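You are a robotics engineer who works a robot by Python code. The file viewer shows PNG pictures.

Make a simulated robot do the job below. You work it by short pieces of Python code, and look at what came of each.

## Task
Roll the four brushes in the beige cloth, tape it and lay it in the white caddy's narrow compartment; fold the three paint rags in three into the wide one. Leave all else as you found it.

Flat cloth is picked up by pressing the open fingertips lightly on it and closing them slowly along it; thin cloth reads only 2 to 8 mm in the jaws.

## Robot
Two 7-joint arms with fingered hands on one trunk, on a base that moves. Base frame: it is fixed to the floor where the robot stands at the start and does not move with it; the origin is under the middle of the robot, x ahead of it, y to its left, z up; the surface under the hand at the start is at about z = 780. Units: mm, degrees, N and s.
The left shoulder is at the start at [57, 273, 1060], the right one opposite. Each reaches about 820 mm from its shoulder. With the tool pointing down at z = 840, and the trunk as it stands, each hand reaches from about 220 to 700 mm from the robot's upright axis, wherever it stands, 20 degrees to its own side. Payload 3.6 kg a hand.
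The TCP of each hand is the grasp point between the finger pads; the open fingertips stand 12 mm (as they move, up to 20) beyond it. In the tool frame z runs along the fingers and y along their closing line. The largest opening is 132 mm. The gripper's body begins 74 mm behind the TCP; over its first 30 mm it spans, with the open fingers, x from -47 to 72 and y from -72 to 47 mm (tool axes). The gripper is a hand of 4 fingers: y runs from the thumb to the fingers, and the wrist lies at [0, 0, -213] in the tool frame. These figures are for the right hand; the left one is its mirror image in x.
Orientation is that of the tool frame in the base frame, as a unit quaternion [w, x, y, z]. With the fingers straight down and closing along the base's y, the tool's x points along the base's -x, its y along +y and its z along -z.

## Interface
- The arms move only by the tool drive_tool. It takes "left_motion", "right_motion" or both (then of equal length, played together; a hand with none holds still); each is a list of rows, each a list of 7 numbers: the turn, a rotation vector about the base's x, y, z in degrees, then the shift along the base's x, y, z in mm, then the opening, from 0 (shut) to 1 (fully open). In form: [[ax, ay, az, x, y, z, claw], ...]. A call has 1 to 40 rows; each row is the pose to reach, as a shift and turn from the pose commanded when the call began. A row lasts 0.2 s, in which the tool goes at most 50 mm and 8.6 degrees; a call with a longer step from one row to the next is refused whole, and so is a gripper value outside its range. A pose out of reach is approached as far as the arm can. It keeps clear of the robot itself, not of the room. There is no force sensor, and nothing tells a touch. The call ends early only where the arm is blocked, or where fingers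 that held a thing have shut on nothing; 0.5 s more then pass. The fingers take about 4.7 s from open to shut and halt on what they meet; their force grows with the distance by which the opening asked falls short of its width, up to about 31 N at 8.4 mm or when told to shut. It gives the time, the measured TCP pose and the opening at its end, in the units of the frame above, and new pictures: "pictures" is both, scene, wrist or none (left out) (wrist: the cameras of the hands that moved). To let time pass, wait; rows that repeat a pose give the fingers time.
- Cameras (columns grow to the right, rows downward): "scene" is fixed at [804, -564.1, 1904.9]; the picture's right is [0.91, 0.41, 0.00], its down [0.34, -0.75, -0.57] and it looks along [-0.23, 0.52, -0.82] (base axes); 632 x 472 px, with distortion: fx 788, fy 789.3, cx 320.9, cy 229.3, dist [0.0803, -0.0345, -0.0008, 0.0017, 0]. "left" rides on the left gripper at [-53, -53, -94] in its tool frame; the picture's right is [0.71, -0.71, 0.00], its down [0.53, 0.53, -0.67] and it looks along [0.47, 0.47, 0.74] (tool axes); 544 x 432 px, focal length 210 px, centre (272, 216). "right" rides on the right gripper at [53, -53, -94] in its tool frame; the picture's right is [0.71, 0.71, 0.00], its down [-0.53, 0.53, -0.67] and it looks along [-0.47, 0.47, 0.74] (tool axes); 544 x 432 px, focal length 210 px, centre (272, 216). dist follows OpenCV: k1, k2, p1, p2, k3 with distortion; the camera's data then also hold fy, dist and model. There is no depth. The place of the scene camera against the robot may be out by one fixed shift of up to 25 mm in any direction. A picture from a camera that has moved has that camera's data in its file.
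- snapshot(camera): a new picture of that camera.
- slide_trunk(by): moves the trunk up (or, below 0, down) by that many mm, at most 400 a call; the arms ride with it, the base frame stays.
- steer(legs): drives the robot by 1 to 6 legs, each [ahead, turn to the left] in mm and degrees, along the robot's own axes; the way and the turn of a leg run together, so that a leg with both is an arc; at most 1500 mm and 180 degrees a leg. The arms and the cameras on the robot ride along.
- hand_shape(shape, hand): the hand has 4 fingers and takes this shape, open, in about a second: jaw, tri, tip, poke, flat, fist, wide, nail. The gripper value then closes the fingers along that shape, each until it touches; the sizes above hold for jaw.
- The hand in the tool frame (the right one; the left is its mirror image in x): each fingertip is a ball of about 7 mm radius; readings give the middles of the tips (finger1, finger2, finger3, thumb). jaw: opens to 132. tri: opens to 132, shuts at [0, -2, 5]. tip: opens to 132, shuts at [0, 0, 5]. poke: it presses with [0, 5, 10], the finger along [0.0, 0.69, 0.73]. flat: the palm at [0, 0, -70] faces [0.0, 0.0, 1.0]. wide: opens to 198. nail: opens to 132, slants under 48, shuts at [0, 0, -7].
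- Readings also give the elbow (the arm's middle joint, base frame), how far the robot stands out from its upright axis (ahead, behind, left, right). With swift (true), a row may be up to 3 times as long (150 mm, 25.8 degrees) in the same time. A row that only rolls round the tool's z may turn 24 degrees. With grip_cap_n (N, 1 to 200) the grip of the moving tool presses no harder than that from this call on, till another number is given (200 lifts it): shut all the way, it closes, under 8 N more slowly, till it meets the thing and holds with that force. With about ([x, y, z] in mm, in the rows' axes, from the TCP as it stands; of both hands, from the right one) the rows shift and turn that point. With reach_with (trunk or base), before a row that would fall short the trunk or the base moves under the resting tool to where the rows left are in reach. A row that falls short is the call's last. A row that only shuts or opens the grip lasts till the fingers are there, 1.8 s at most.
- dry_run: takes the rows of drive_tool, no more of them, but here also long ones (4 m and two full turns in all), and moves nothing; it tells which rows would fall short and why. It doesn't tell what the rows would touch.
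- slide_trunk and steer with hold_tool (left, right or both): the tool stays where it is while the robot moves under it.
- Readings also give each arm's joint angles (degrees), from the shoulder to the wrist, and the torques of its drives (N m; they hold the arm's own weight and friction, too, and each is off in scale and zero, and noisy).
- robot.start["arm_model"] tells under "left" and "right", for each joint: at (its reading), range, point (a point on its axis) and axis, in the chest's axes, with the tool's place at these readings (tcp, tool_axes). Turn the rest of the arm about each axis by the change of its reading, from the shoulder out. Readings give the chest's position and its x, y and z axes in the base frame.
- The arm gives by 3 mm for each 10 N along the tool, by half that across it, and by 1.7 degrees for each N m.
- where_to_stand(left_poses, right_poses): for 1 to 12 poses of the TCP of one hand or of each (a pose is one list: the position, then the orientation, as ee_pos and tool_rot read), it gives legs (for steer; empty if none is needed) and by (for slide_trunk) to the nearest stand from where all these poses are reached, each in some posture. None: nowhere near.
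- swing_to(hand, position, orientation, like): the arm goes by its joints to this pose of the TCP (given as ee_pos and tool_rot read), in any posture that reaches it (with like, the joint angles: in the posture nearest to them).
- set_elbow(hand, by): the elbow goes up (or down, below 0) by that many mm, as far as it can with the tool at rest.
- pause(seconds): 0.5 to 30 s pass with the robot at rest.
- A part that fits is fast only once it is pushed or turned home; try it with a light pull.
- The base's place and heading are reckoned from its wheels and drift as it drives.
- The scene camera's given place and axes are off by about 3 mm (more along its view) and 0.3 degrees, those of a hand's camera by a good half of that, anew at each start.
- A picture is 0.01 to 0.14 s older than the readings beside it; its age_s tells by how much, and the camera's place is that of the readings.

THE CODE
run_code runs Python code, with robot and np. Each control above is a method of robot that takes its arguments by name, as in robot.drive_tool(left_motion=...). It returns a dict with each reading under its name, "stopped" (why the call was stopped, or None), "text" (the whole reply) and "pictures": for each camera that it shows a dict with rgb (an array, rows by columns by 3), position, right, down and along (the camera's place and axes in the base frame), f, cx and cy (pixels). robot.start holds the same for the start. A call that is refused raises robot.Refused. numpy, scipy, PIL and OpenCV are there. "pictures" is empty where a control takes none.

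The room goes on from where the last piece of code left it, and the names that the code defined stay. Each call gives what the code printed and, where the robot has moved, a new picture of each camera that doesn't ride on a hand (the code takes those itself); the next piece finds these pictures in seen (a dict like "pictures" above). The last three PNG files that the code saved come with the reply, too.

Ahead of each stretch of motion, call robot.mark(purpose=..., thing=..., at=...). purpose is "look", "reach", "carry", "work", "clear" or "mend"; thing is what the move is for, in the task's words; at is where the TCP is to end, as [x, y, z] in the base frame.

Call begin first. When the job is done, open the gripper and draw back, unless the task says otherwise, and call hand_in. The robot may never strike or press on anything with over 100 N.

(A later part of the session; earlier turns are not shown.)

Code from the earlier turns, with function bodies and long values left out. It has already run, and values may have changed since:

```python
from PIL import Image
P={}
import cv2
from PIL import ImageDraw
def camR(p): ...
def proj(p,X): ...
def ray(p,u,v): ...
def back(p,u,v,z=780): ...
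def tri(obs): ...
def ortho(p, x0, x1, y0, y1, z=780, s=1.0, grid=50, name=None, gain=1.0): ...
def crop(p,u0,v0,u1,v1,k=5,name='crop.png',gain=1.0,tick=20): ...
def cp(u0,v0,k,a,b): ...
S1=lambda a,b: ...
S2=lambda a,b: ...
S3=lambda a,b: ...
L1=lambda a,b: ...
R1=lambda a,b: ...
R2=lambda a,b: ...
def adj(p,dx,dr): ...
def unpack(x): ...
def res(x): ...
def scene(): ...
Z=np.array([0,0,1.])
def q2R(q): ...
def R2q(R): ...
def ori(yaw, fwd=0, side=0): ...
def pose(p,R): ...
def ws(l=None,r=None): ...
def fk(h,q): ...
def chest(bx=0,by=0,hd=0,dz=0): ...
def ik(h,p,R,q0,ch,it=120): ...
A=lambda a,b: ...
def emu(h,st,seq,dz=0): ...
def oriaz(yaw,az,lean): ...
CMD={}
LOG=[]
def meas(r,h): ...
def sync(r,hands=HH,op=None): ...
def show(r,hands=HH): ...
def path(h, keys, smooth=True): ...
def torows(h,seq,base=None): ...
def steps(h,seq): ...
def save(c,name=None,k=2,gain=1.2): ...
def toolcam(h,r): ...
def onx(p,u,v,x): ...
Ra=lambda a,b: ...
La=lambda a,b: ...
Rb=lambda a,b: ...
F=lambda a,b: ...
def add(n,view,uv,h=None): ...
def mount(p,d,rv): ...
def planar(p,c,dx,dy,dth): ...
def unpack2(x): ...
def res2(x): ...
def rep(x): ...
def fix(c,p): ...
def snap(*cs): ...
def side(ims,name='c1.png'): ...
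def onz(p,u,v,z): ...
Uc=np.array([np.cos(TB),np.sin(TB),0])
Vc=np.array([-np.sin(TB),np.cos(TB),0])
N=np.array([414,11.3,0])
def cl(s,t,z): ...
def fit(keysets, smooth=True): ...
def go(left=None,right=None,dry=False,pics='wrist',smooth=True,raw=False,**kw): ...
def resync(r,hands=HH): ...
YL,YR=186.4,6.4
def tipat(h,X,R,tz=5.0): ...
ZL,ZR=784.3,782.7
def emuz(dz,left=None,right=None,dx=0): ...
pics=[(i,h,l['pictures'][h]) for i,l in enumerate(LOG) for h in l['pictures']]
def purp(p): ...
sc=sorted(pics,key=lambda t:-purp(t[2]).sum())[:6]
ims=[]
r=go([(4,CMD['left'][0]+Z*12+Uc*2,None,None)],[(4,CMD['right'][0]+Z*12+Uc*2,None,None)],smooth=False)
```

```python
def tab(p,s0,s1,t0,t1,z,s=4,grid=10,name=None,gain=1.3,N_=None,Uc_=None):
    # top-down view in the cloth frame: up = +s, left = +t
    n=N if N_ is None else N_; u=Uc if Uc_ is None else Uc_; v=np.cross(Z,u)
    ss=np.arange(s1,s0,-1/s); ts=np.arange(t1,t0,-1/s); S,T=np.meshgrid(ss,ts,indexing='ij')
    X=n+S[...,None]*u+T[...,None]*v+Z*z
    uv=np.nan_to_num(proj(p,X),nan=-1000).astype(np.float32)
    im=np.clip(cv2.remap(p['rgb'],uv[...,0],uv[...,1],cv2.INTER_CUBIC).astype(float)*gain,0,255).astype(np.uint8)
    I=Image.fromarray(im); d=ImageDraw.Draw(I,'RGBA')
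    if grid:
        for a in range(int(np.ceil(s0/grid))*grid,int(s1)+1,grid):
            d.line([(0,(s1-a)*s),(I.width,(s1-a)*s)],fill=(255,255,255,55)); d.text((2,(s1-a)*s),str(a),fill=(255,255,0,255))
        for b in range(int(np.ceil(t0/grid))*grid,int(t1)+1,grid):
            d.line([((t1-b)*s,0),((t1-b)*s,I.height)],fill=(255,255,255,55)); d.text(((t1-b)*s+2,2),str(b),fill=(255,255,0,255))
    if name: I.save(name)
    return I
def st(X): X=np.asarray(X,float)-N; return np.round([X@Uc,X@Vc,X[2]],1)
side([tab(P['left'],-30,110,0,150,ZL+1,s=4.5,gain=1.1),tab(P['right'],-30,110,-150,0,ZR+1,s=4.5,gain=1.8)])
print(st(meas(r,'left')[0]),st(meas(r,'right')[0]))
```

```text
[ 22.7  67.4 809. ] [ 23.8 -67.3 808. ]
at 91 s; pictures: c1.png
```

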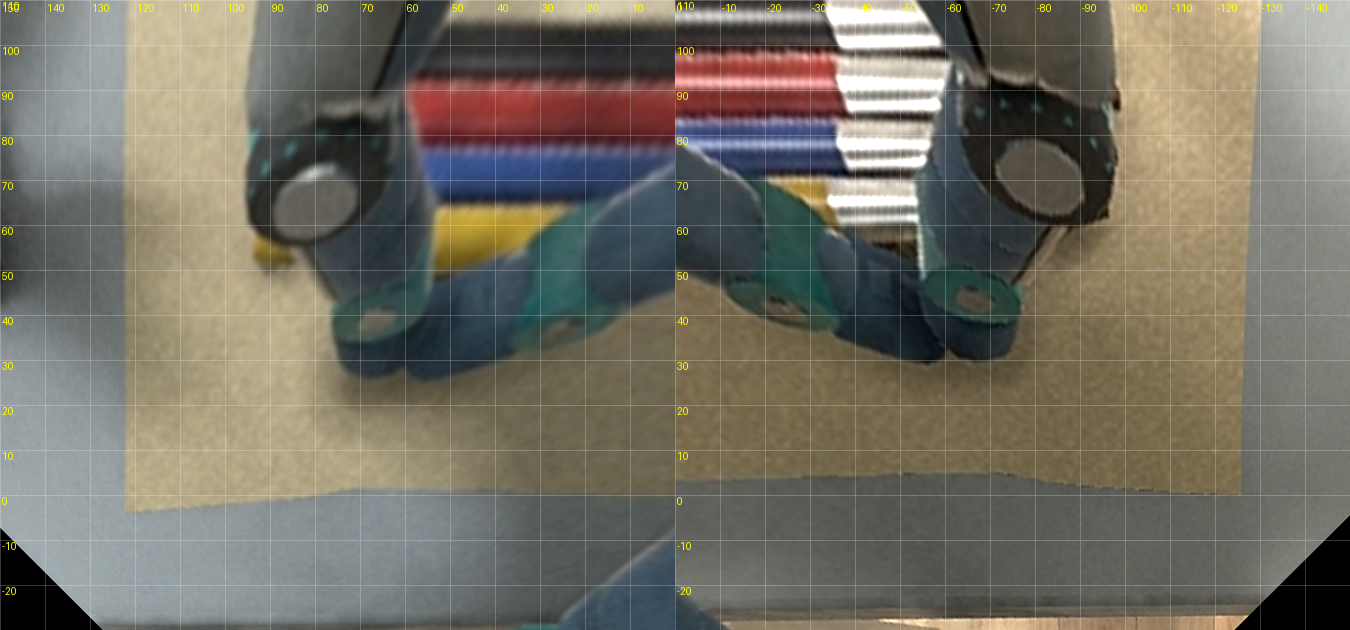

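```python
import matplotlib; matplotlib.use('Agg'); import matplotlib.pyplot as plt
def beige(a):
    a=a.astype(float); return (a[...,0]-a[...,2])/(a.sum(-1)+1)
def edge_s(p,z,ts,s0,s1):
    out=[]
    ss=np.arange(s0,s1,0.1)
    for t in ts:
        X=N+ss[:,None]*Uc+t*Vc+Z*z; uv=np.nan_to_num(proj(p,X),nan=-100).astype(np.float32)
        b=cv2.remap(beige(p['rgb']).astype(np.float32),uv[None,:,0],uv[None,:,1],cv2.INTER_LINEAR)[0]
        lo=np.median(b[:30]); hi=0.11; k=np.nonzero(b>(lo+np.percentile(b,90))/2)[0]; out.append(ss[k[0]] if len(k) and np.percentile(b,90)>lo+0.05 else np.nan)
    return np.array(out)
def edge_t(p,z,ss,t0,t1):
    out=[]; tt=np.linspace(t0,t1,400)
    for s_ in ss:
        X=N+s_*Uc+tt[:,None]*Vc+Z*z; uv=np.nan_to_num(proj(p,X),nan=-100).astype(np.float32)
        b=cv2.remap(beige(p['rgb']).astype(np.float32),uv[None,:,0],uv[None,:,1],cv2.INTER_LINEAR)[0]
        lo=np.median(b[:30]); k=np.nonzero(b>(lo+np.percentile(b,90))/2)[0]; out.append(tt[k[0]] if len(k) and np.percentile(b,90)>lo+0.05 else np.nan)
    return np.array(out)
fig,ax=plt.subplots(2,1,figsize=(14,10))
for k,lab in((-3,'before'),(-2,'pushed'),(-1,'now')):
    for h,ts in(('right',np.arange(-122,10,0.5)),('left',np.arange(-10,122,0.5))):
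        p=fix(h,LOG[k]['pictures'][h]); ax[0].plot(ts,edge_s(p,(ZR if h=='right' else ZL)+1,ts,-16,30),'.',ms=3,label=lab+h)
    ss=np.arange(5,238,0.5); ax[1].plot(ss,edge_t(fix('right',LOG[k]['pictures']['right']),ZR+1,ss,-145,-108),'.',ms=3,label=lab)
for a in ax: a.grid(); a.legend()
ax[0].set_xticks(range(-120,121,10)); ax[1].set_xticks(range(0,241,10)); plt.tight_layout(); plt.savefig('c1.png')
crop(fix('right',LOG[-2]['pictures']['right']),80,70,380,320,k=4,name='c2.png',gain=1.9)
```

```text
Traceback (most recent call last):
  File "code45", line 2, in <module>
    import matplotlib; matplotlib.use('Agg'); import matplotlib.pyplot as plt
    ^^^^^^^^^^^^^^^^^
ModuleNotFoundError: No module named 'matplotlib'
at 91 s; pictures: none, as the robot has not moved
```

```python
def plot(series,xr,yr,size=(1400,450),xt=10,yt=5):
    I=Image.new('RGB',size,'white'); d=ImageDraw.Draw(I)
    fx=lambda x:(x-xr[0])/(xr[1]-xr[0])*size[0]; fy=lambda y:(yr[1]-y)/(yr[1]-yr[0])*size[1]
    for x in range(int(np.ceil(xr[0]/xt))*xt,int(xr[1])+1,xt): d.line([(fx(x),0),(fx(x),size[1])],fill=(220,220,220)); d.text((fx(x),0),str(x),fill='black')
    for y in range(int(np.ceil(yr[0]/yt))*yt,int(yr[1])+1,yt): d.line([(0,fy(y)),(size[0],fy(y))],fill=(220,220,220)); d.text((0,fy(y)),str(y),fill='black')
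    for xs,ys,c in series:
        for x,y in zip(xs,ys):
            if np.isfinite(y): d.ellipse([fx(x)-1.2,fy(y)-1.2,fx(x)+1.2,fy(y)+1.2],fill=c)
    return I
def beige(a):
    a=a.astype(float); return (a[...,0]-a[...,2])/(a.sum(-1)+1)
def cross(p,X,par):
    uv=np.nan_to_num(proj(p,X),nan=-100).astype(np.float32)
    b=cv2.remap(p.setdefault('bg',beige(p['rgb']).astype(np.float32)),uv[None,:,0],uv[None,:,1],cv2.INTER_LINEAR)[0]
    lo=np.median(b[:30]); hi=np.percentile(b,90); k=np.nonzero(b>(lo+hi)/2)[0]
    return par[k[0]] if len(k) and hi>lo+0.05 else np.nan
A_,B_=[],[]
for k,c in((-3,'blue'),(-2,'red'),(-1,'green')):
    for h,ts in(('right',np.arange(-122,10,0.5)),('left',np.arange(-10,122,0.5))):
        p=fix(h,LOG[k]['pictures'][h]); z=(ZR if h=='right' else ZL)+1; ss=np.arange(-16,30,0.1)
        A_.append((ts,[cross(p,N+ss[:,None]*Uc+t*Vc+Z*z,ss) for t in ts],c))
    p=fix('right',LOG[k]['pictures']['right']); ss=np.arange(5,238,0.5); tt=np.linspace(-145,-108,400)
    B_.append((ss,[cross(p,N+s_*Uc+tt[:,None]*Vc+Z*(ZR+1),tt) for s_ in ss],c))
a=plot(A_,(-130,130),(-8,20)); b=plot(B_,(0,245),(-140,-115)); I=Image.new('RGB',(1400,900)); I.paste(a,(0,0)); I.paste(b,(0,450)); I.save('c1.png')
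crop(fix('right',LOG[-2]['pictures']['right']),80,70,380,320,k=4,name='c2.png',gain=1.9)
```

```text
at 91 s; pictures: c1.png, c2.png
```

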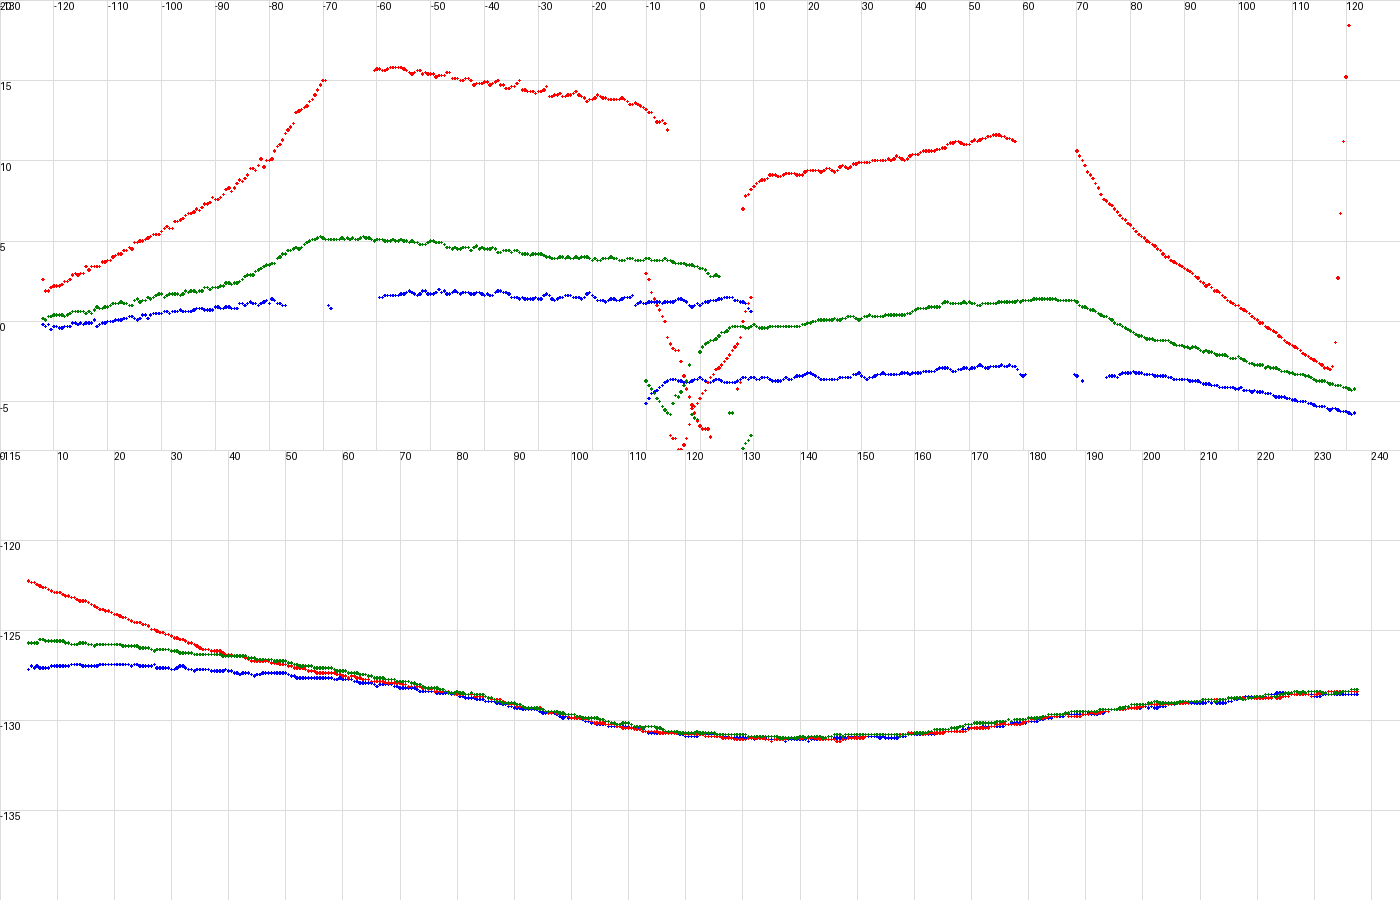

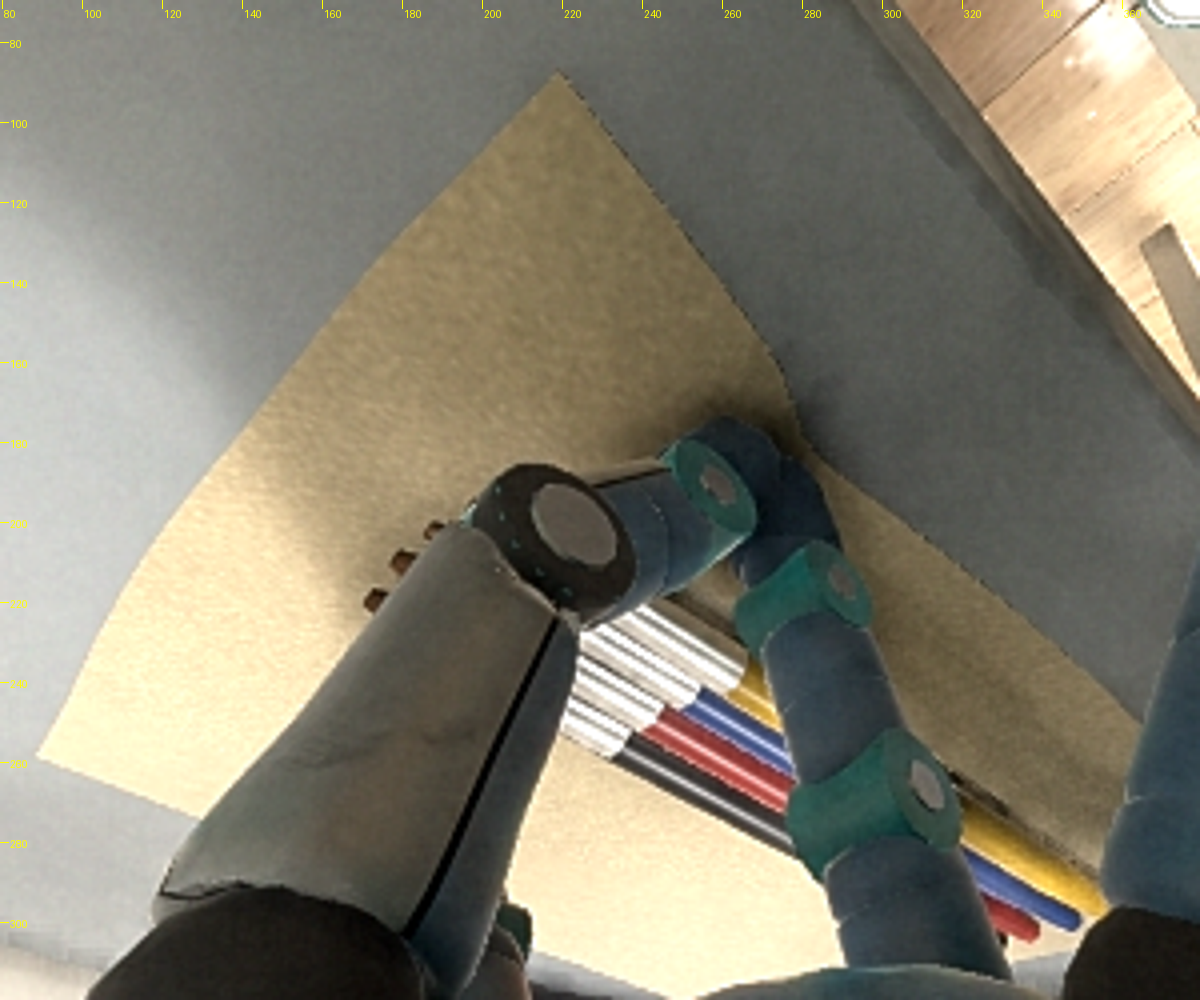

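```python
SL,SR=783.3,782.1   # surface as each hand reads it here
OF={'left':np.array([-0.2,0,1.5]),'right':np.array([-0.8,0,1.5])}
RL,RR_=ori(YL,10,-1.3),ori(YR,8,0.6)
print('thumb z',RL.apply([0,-27,5])[2],RL.apply([0,27,5])[2],RR_.apply([0,-27,5])[2],RR_.apply([0,27,5])[2])
```

```text
thumb z -5.486211451835971 -4.359331274940514 -5.2731389174770165 -4.628998799673466
at 91 s; pictures: none, as the robot has not moved
```

```python
robot.mark(purpose='mend',thing='beige cloth',at=list(cl(9,-84,795)))
Lk=[(8,tipat('left',cl(5,84,SL+16),RL),RL,0.30),(3,tipat('left',cl(5,84,SL+7+0.9),RL,5.3),None,None)]
Rk=[(8,tipat('right',cl(9,-84,SR+16),RR_),RR_,0.30),(3,tipat('right',cl(9,-84,SR+7+0.7),RR_,5.3),None,None)]
t=go(Lk,Rk,dry=True)
r=go(Lk,Rk,grip_cap_n=10)
snap(); side([tab(P['left'],-30,80,0,150,ZL+1,s=4.5,gain=1.1),tab(P['right'],-30,80,-150,0,ZR+1,s=4.5,gain=1.8)])
```

```text
11 rows {'left': (np.float64(5.3), np.float64(0.2)), 'right': (np.float64(4.8), np.float64(0.1))}
every row is in reach
left fingertips at the last pose, as now bent (base frame): [[321.0, 86.0, 783.0], [410.0, 90.0, 790.0], [496.0, 106.0, 816.0], [409.0, 99.0, 791.0]]
right fingertips at the last pose, as now bent (base frame): [[340.0, -82.0, 787.0], [432.0, -65.0, 788.0], [521.0, -61.0, 814.0], [433.0, -75.0, 789.0]]
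t 93.6 stopped None
left pos [409.1  95.5 796.6] d [ 0.6  0.2 -1.3] rot err [ 0.4 -0.  -0.1] w 39.8 q [ 167.   21. -129.  130.  -42.   22.  173.] tq [7.02, 5.49, 0.09, -2.42, 0.02, -0.11, 0.15]
   tips [[-93.1, -0.1, -6.0], [0.0, 25.3, 5.9], [95.5, -0.3, -8.5], [0.2, -27.0, 4.9]]
right pos [431.5 -71.5 794.7] d [ 0.7 -0.2 -1.8] rot err [-0.1 -0.1 -0. ] w 39.8 q [111.  54. -82. 143.  95. -78.  26.] tq [12.83, 3.27, 2.92, -0.85, -0.05, 0.02, 0.04]
   tips [[94.9, 0.5, -7.9], [0.6, 26.7, 5.2], [-93.0, 0.3, -7.8], [-0.2, -25.8, 4.9]]
at 94 s; pictures: scene, c1.png
```

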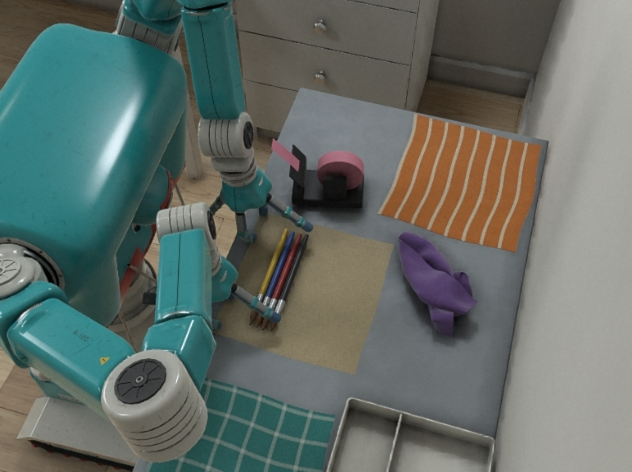

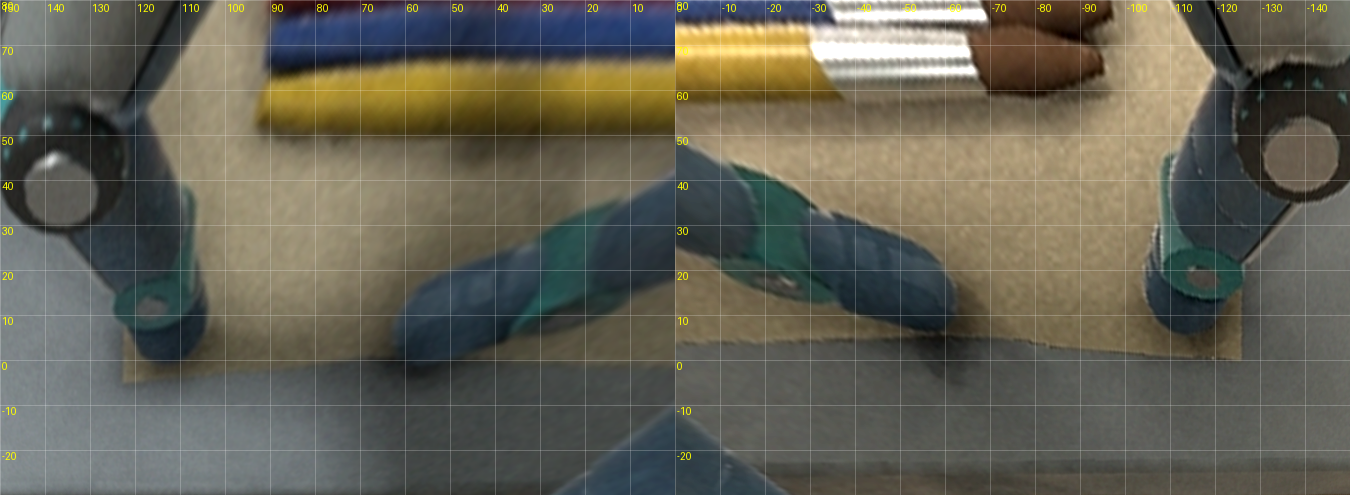

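```python
r=go([(4,CMD['left'][0]-Vc*6-Z*0.3,None,0.21)],[(4,CMD['right'][0]+Vc*6-Z*0.3,None,0.21)],smooth=False)
snap(); side([tab(P['left'],-30,80,0,150,ZL+1,s=4.5,gain=1.1),tab(P['right'],-30,80,-150,0,ZR+1,s=4.5,gain=1.8)])
side([crop(P['left'],180,90,400,280,k=3,name=None),crop(P['right'],150,90,370,280,k=3,name=None,gain=1.8)],'c2.png')
```

```text
t 94.9 stopped None
left pos [409.5  90.  795.6] d [ 0.4  0.6 -2. ] rot err [ 0.4 -0.  -0.1] w 28.9 q [ 167.   20. -128.  129.  -41.   23.  173.] tq [7.39, 5.11, 0.82, -3.06, 0.11, -0.09, 0.21]
   tips [[-96.2, -0.5, -9.1], [-0.1, 18.4, 5.0], [93.6, -0.1, -6.3], [0.3, -21.7, 5.1]]
right pos [431.3 -65.6 794.5] d [ 1.2 -0.2 -1.7] rot err [-0.1 -0.1 -0. ] w 29.2 q [112.  53. -82. 142.  94. -78.  26.] tq [11.63, 3.58, 2.84, -0.57, -0.02, -0.05, 0.1]
   tips [[94.9, 0.5, -7.9], [-0.3, 20.0, 4.5], [-94.2, -0.6, -7.6], [0.1, -21.4, 4.4]]
at 95 s; pictures: scene, c1.png, c2.png
```

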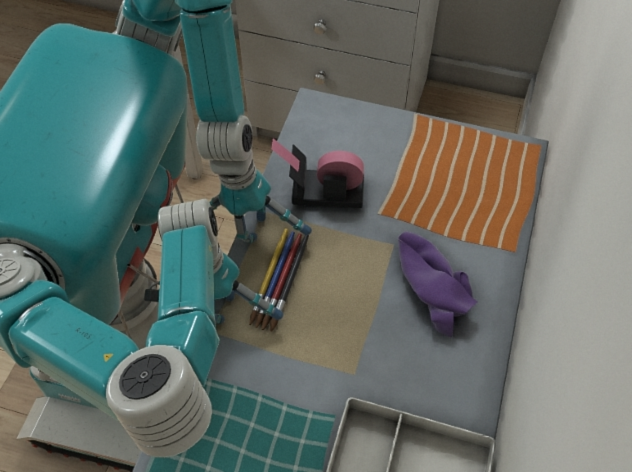

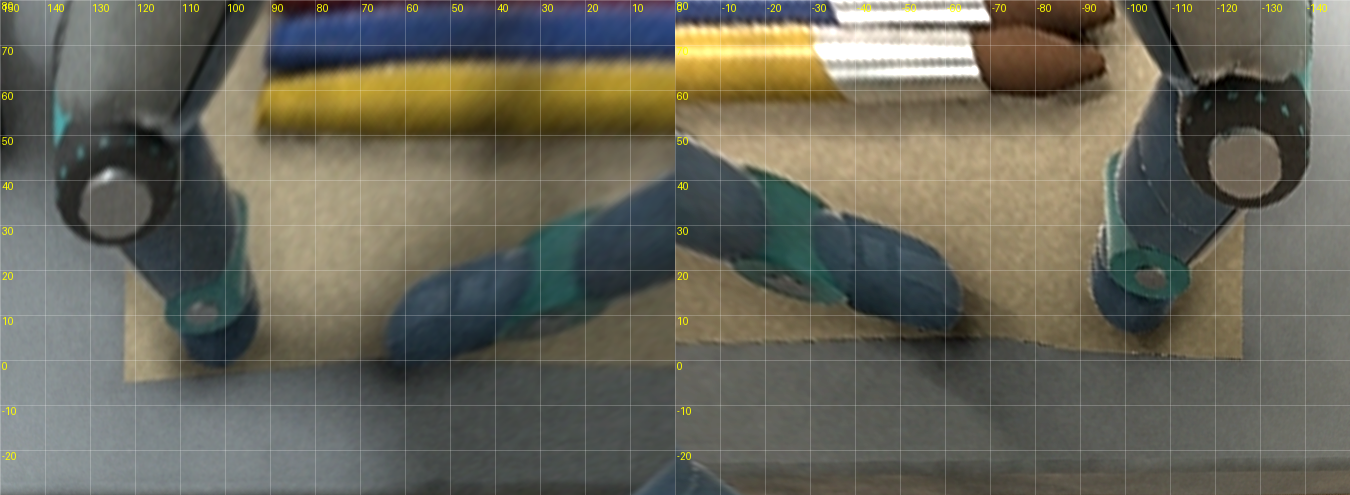

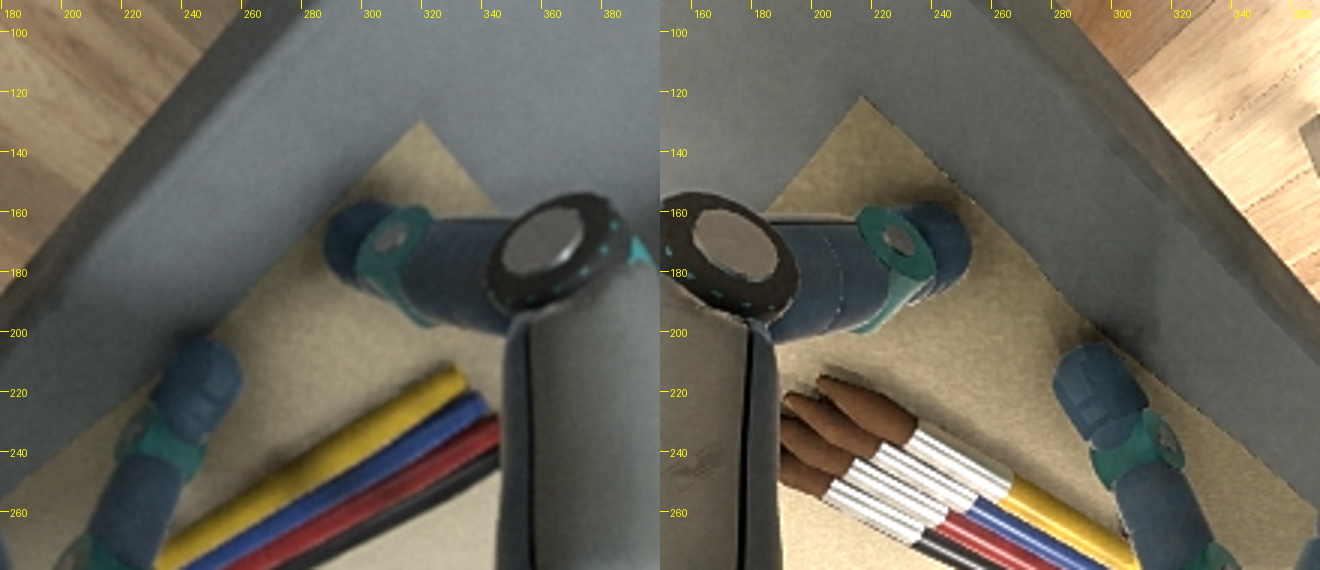

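```python
r=go([(2,CMD['left'][0]-Z*2.5,None,None)],[(2,CMD['right'][0]-Z*2.5,None,None)],smooth=False,pics=None)
r=go([(4,CMD['left'][0]-Vc*5,None,0.135)],[(4,CMD['right'][0]+Vc*5,None,0.135)],smooth=False)
snap(); side([tab(P['left'],-30,80,0,150,ZL+1,s=4.5,gain=1.1),tab(P['right'],-30,80,-150,0,ZR+1,s=4.5,gain=1.8)])
side([crop(P['left'],180,90,400,280,k=3,name=None),crop(P['right'],150,90,370,280,k=3,name=None,gain=1.8)],'c2.png')
```

```text
t 95.9 stopped None
left pos [409.1  89.8 795.1] d [-0.   0.4 -0. ] rot err [ 0.5 -0.  -0.1] w 27.7 q [ 167.   20. -128.  129.  -41.   23.  173.] tq [5.95, 4.43, 0.41, -2.71, 0.1, -0.3, 0.19]
   tips [[-96.2, 0.0, -10.0], [-0.8, 19.7, 4.5], [92.4, -0.9, -5.4], [-0.2, -19.9, 5.1]]
right pos [431.2 -65.2 794.3] d [1.1 0.2 0.6] rot err [-0.1 -0.3 -0. ] w 27.7 q [112.  53. -82. 142.  94. -78.  26.] tq [10.61, 3.34, 2.34, 0.02, 0.22, 0.25, -0.02]
   tips [[96.4, 0.6, -9.0], [-0.3, 20.0, 4.5], [-94.2, -0.6, -7.6], [0.0, -19.5, 5.7]]
t 97.2 stopped None
left pos [409.8  84.3 794.4] d [ 0.1 -0.1 -0.7] rot err [ 0.4 -0.  -0.1] w 17.9 q [ 166.   19. -127.  128.  -41.   23.  173.] tq [5.79, 5.68, 0.05, -2.91, 0.07, 0.2, 0.07]
   tips [[-96.2, 0.0, -10.0], [0.4, 13.8, 5.1], [94.6, -0.4, -8.6], [-0.5, -13.9, 4.2]]
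right pos [430.  -60.2 793.1] d [ 0.4  0.2 -0.6] rot err [-0.1 -0.2 -0. ] w 17.6 q [112.  51. -82. 142.  94. -78.  27.] tq [11.57, 2.96, 1.98, -0.04, 0.06, 0.06, 0.06]
   tips [[96.4, 0.6, -9.0], [-0.3, 12.7, 4.3], [-95.7, 0.5, -9.3], [0.5, -12.4, 3.9]]
at 97 s; pictures: scene, c1.png, c2.png
```

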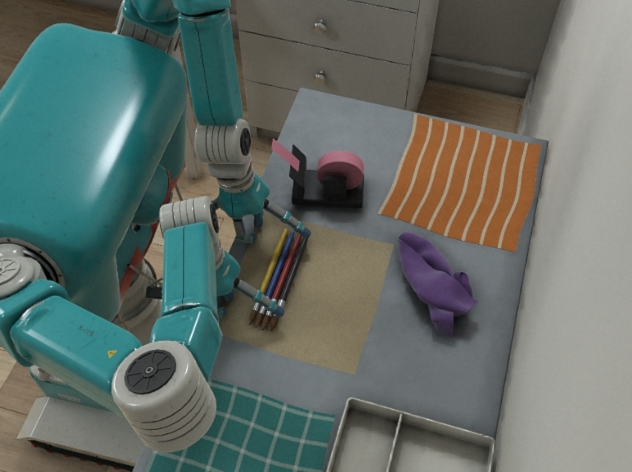

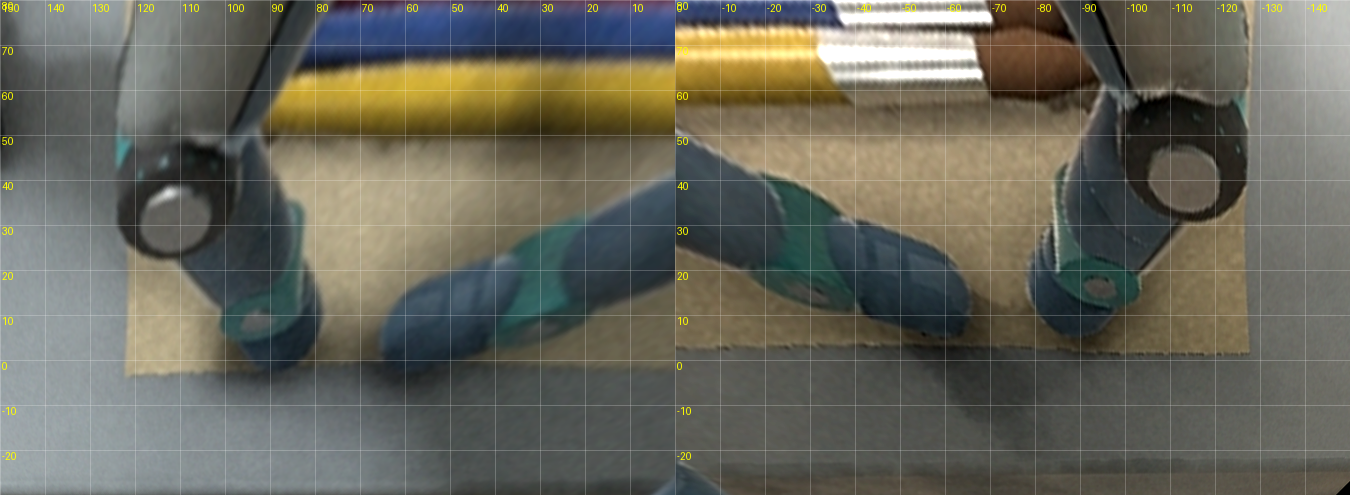

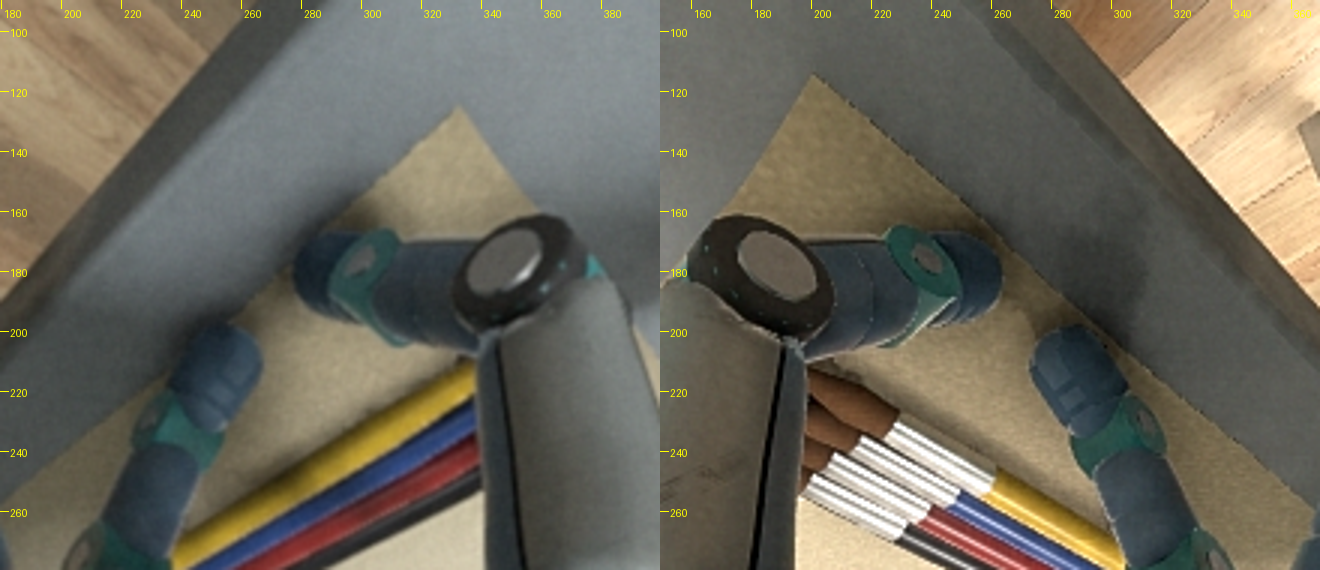

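```python
robot.mark(purpose='mend',thing='beige cloth',at=list(cl(9,-84,794)))
r=go([(5,CMD['left'][0]-Vc*10,None,None)],[(5,CMD['right'][0]-Vc*10,None,None)],smooth=False)
snap(); side([tab(P['left'],-30,80,0,150,ZL+1,s=4.5,gain=1.1),tab(P['right'],-30,80,-150,0,ZR+1,s=4.5,gain=1.8)])
side([crop(P['left'],180,90,400,280,k=3,name=None),crop(P['right'],150,90,370,280,k=3,name=None,gain=1.8)],'c2.png')
```

```text
t 98.7 stopped None
left pos [410.9  75.6 795.6] d [0.1 1.1 0.5] rot err [ 0.7 -0.1 -0.1] w 17.2 q [ 166.   18. -126.  127.  -40.   24.  173.] tq [6.26, 4.33, 0.75, -2.02, 0.14, -0.57, 0.23]
   tips [[-96.2, 0.0, -10.0], [-1.0, 14.6, 6.8], [96.2, -0.3, -8.6], [-0.3, -17.0, 6.7]]
right pos [431.5 -68.9 794.8] d [0.8 1.4 1.1] rot err [ 0.2 -0.3 -0. ] w 19.1 q [111.  54. -82. 143.  94. -78.  26.] tq [9.78, 3.2, 1.01, -0.15, 0.18, -0.14, 0.0]
   tips [[96.4, 0.6, -9.0], [0.2, 18.3, 6.0], [-95.9, 0.0, -9.0], [0.8, -16.2, 4.9]]
at 99 s; pictures: scene, c1.png, c2.png
```

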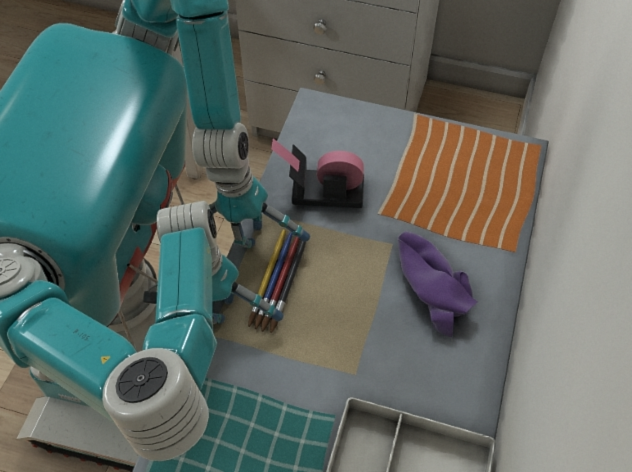

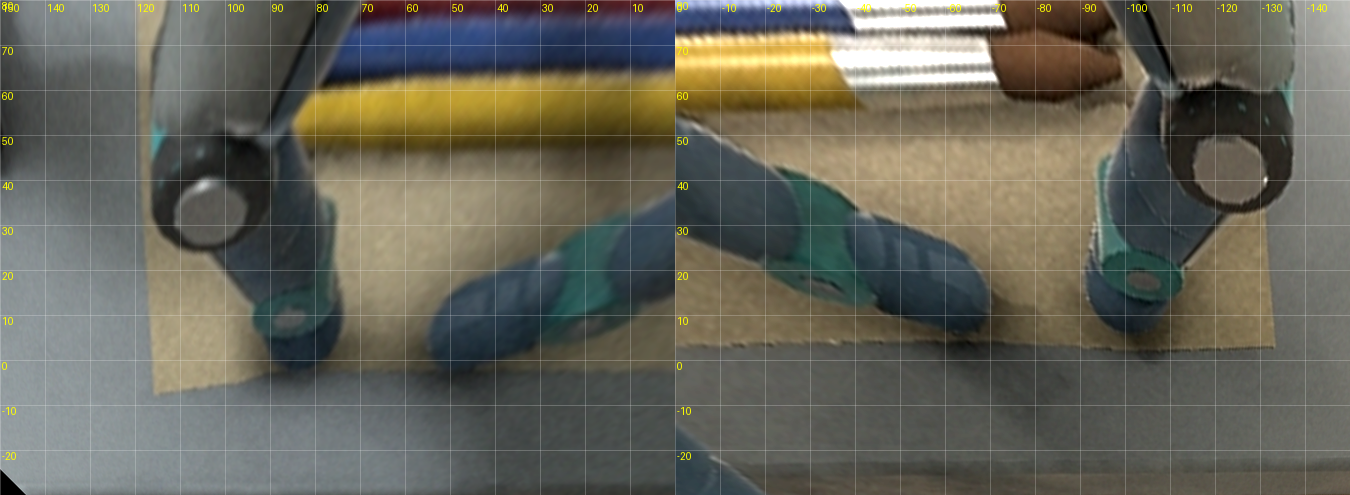

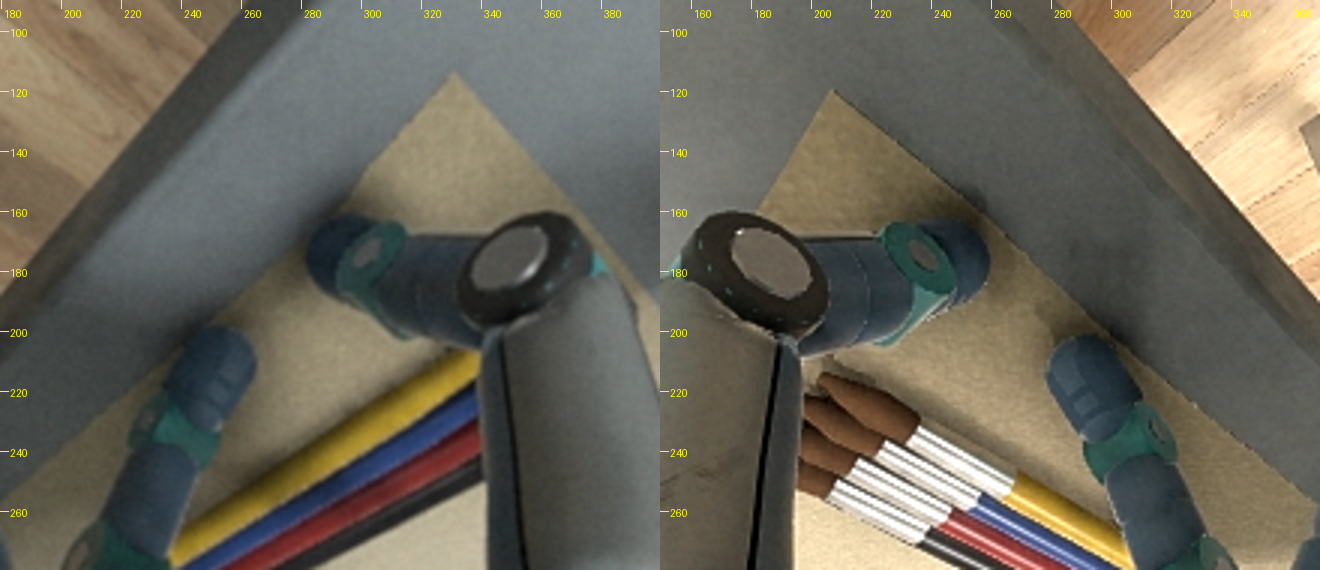

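```python
robot.mark(purpose='mend',thing='beige cloth',at=list(cl(9,-78,794)))
RL,RR_=ori(YL,10,-0.5),ori(YR,8,0.3)
Lk=[(1,CMD['left'][0]+Z*7,None,None),(10,tipat('left',cl(4,70,SL+14),RL),RL,0.48),(3,tipat('left',cl(4,70,SL+7-1.5),RL,5.3),None,None)]
Rk=[(1,CMD['right'][0]+Z*7,None,None),(10,tipat('right',cl(9.5,-77,SR+14),RR_),RR_,0.57),(3,tipat('right',cl(9.5,-77,SR+7-1.5),RR_,5.3),None,None)]
t=go(Lk,Rk,dry=True)
assert 'fall short' not in t
r=go(Lk,Rk,pics=None)
r=go([(5,CMD['left'][0]-Vc*6,None,0.48-0.092)],[(5,CMD['right'][0]+Vc*6,None,0.57-0.092)],smooth=False)
snap(); side([tab(P['left'],-30,80,0,150,ZL+1,s=4.5,gain=1.1),tab(P['right'],-30,80,-150,0,ZR+1,s=4.5,gain=1.8)])
side([crop(P['left'],170,70,410,290,k=3,name=None),crop(P['right'],140,70,380,290,k=3,name=None,gain=1.8)],'c2.png')
```

```text
14 rows {'left': (np.float64(7.0), np.float64(0.1)), 'right': (np.float64(7.0), np.float64(0.0))}
every row is in reach
left fingertips at the last pose, as now bent (base frame): [[314.0, 71.0, 787.0], [412.0, 67.0, 788.0], [502.0, 92.0, 819.0], [408.0, 97.0, 788.0]]
right fingertips at the last pose, as now bent (base frame): [[335.0, -75.0, 788.0], [430.0, -47.0, 788.0], [524.0, -54.0, 816.0], [433.0, -80.0, 788.0]]
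t 102.1 stopped None
left pos [409.4  81.3 795.2] d [ 0.3  0.1 -0.3] rot err [ 0.1  0.  -0.1] w 62.4 q [ 166.   19. -127.  128.  -40.   24.  173.] tq [6.35, 4.8, 0.56, -2.27, 0.2, -0.1, 0.12]
   tips [[-96.2, 0.0, -10.0], [-0.1, 38.4, 5.4], [96.2, -0.3, -8.6], [0.4, -38.7, 4.8]]
right pos [431.1 -64.5 794.1] d [ 0.6 -0.2 -0.2] rot err [ 0.2 -0.2 -0. ] w 75.3 q [111.  52. -82. 142.  94. -78.  26.] tq [11.57, 3.54, 2.03, -0.25, 0.13, 0.01, 0.04]
   tips [[96.4, 0.6, -9.0], [0.0, 43.7, 4.3], [-95.9, 0.0, -9.0], [-0.2, -44.8, 5.2]]
t 103.6 stopped None
left pos [409.7  75.2 795.2] d [-0.  -0.1 -0.3] rot err [ 0.1  0.2 -0.1] w 51.9 q [ 166.   18. -126.  127.  -39.   25.  173.] tq [6.11, 5.03, 0.67, -2.4, 0.26, -0.07, 0.17]
   tips [[-96.5, 0.1, -9.1], [0.4, 31.6, 5.0], [96.2, -0.3, -8.6], [0.1, -33.0, 4.6]]
right pos [431.1 -58.3 794.1] d [ 1.3  0.  -0.2] rot err [-0.  -0.1 -0.1] w 64.4 q [112.  51. -82. 141.  95. -78.  27.] tq [11.23, 2.94, 2.09, -0.89, -0.09, 0.1, 0.03]
   tips [[96.9, 0.2, -10.3], [0.0, 37.8, 5.0], [-96.9, -0.8, -8.5], [-0.8, -39.2, 5.0]]
at 104 s; pictures: scene, c1.png, c2.png
```

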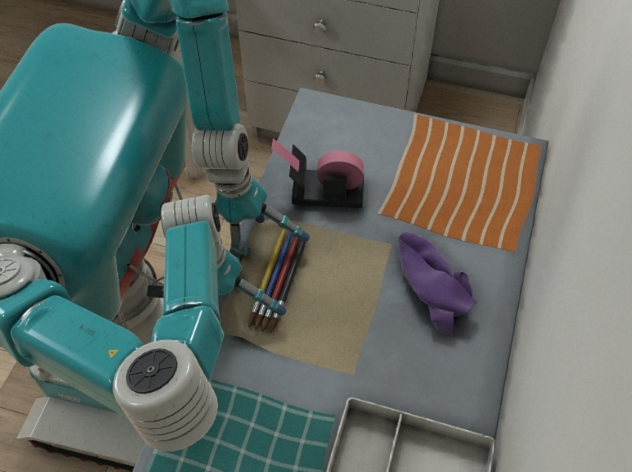

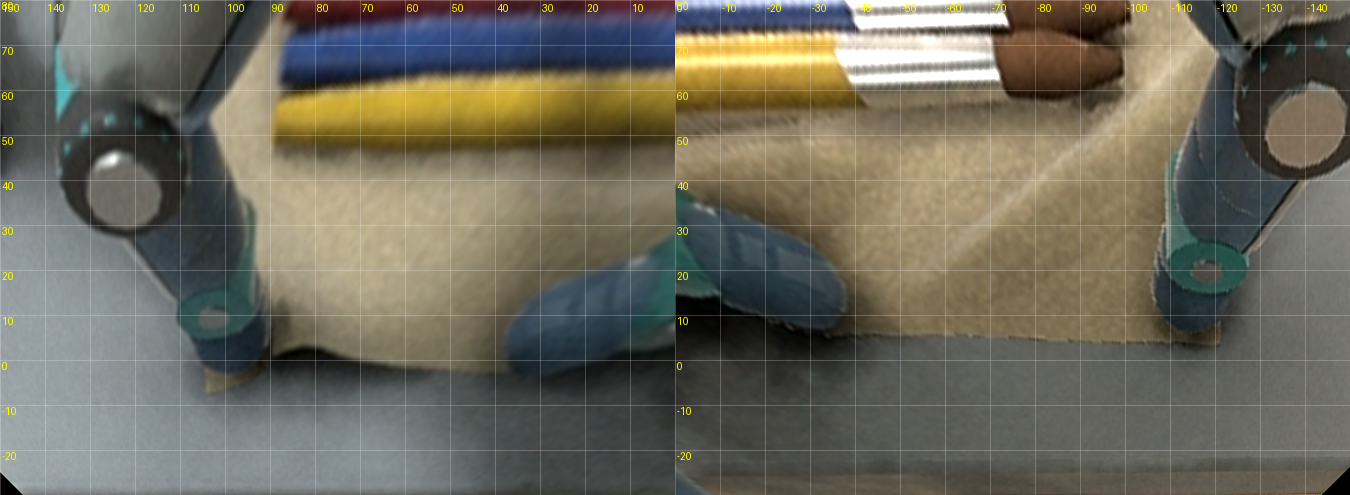

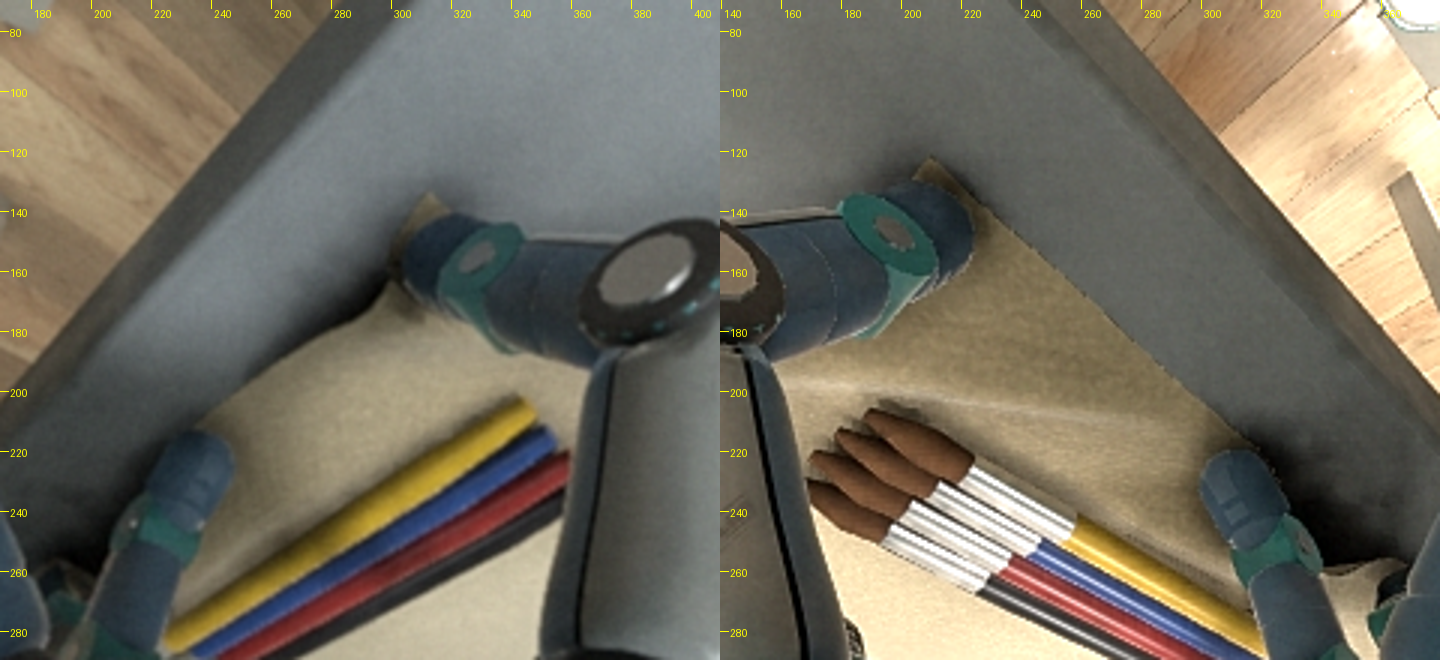

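```python
RR_=ori(YR,8,-0.4)
Lk=[(1,None,None,None),(7,tipat('left',cl(4,72,SL+7-1.5),RL,5.3),None,0.21)]
Rk=[(1,tipat('right',cl(9.5,-71,SR+7-1.8),RR_,5.3),RR_,None),(7,tipat('right',cl(9.5,-84,SR+7-1.8),RR_,5.3),None,0.24)]
r=go(Lk,Rk,smooth=False)
snap(); side([tab(P['left'],-30,80,0,150,ZL+1,s=4.5,gain=1.1),tab(P['right'],-30,80,-150,0,ZR+1,s=4.5,gain=1.8)])
side([crop(P['left'],170,70,410,290,k=3,name=None),crop(P['right'],140,70,380,290,k=3,name=None,gain=1.8)],'c2.png')
```

```text
t 106.6 stopped stopped in row 8 (right hand): the held thing left the tool; the commanded pose is now the measured one
left pos [408.7  83.1 794.1] d [-0.1 -0.1 -1.4] rot err [ 0.1  0.2 -0.1] w 23.0 q [ 167.   19. -127.  128.  -40.   24.  173.] tq [6.91, 5.94, 0.11, -2.61, 0.1, 0.02, 0.14]
   tips [[-89.9, -0.4, -5.1], [0.2, 16.3, 3.9], [88.2, -0.2, -3.5], [0.6, -16.7, 5.1]]
right pos [431.5 -71.7 794.3] d [ 0.2 -0.5  0.3] rot err [-0.1  0.2 -0. ] w 33.5 q [111.  53. -82. 142.  95. -79.  26.] tq [12.19, 3.64, 2.28, -0.53, 0.0, 0.08, 0.04]
   tips [[96.3, 0.0, -8.8], [0.2, 21.8, 5.1], [-96.9, -0.8, -8.5], [-0.6, -25.7, 5.1]]
t: 106.6
left_ee_pos: [408.7, 83.1, 794.1]
left_tool_rot: [-0.002, 0.995, 0.055, 0.086]
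left_width: 23.0
left_shape: tip
left_fingertips: [[-89.9, -0.4, -5.1], [0.2, 16.3, 3.9], [88.2, -0.2, -3.5], [0.6, -16.7, 5.1]]
left_joint angles: [166.6, 18.8, -127.1, 128.0, -39.8, 23.5, 172.6]
left_joint torques: [6.91, 5.94, 0.11, -2.61, 0.1, 0.02, 0.14]
left_elbow: [278.0, 204.1, 1249.9]
right_ee_pos: [43
at 107 s; pictures: scene, c1.png, c2.png
```

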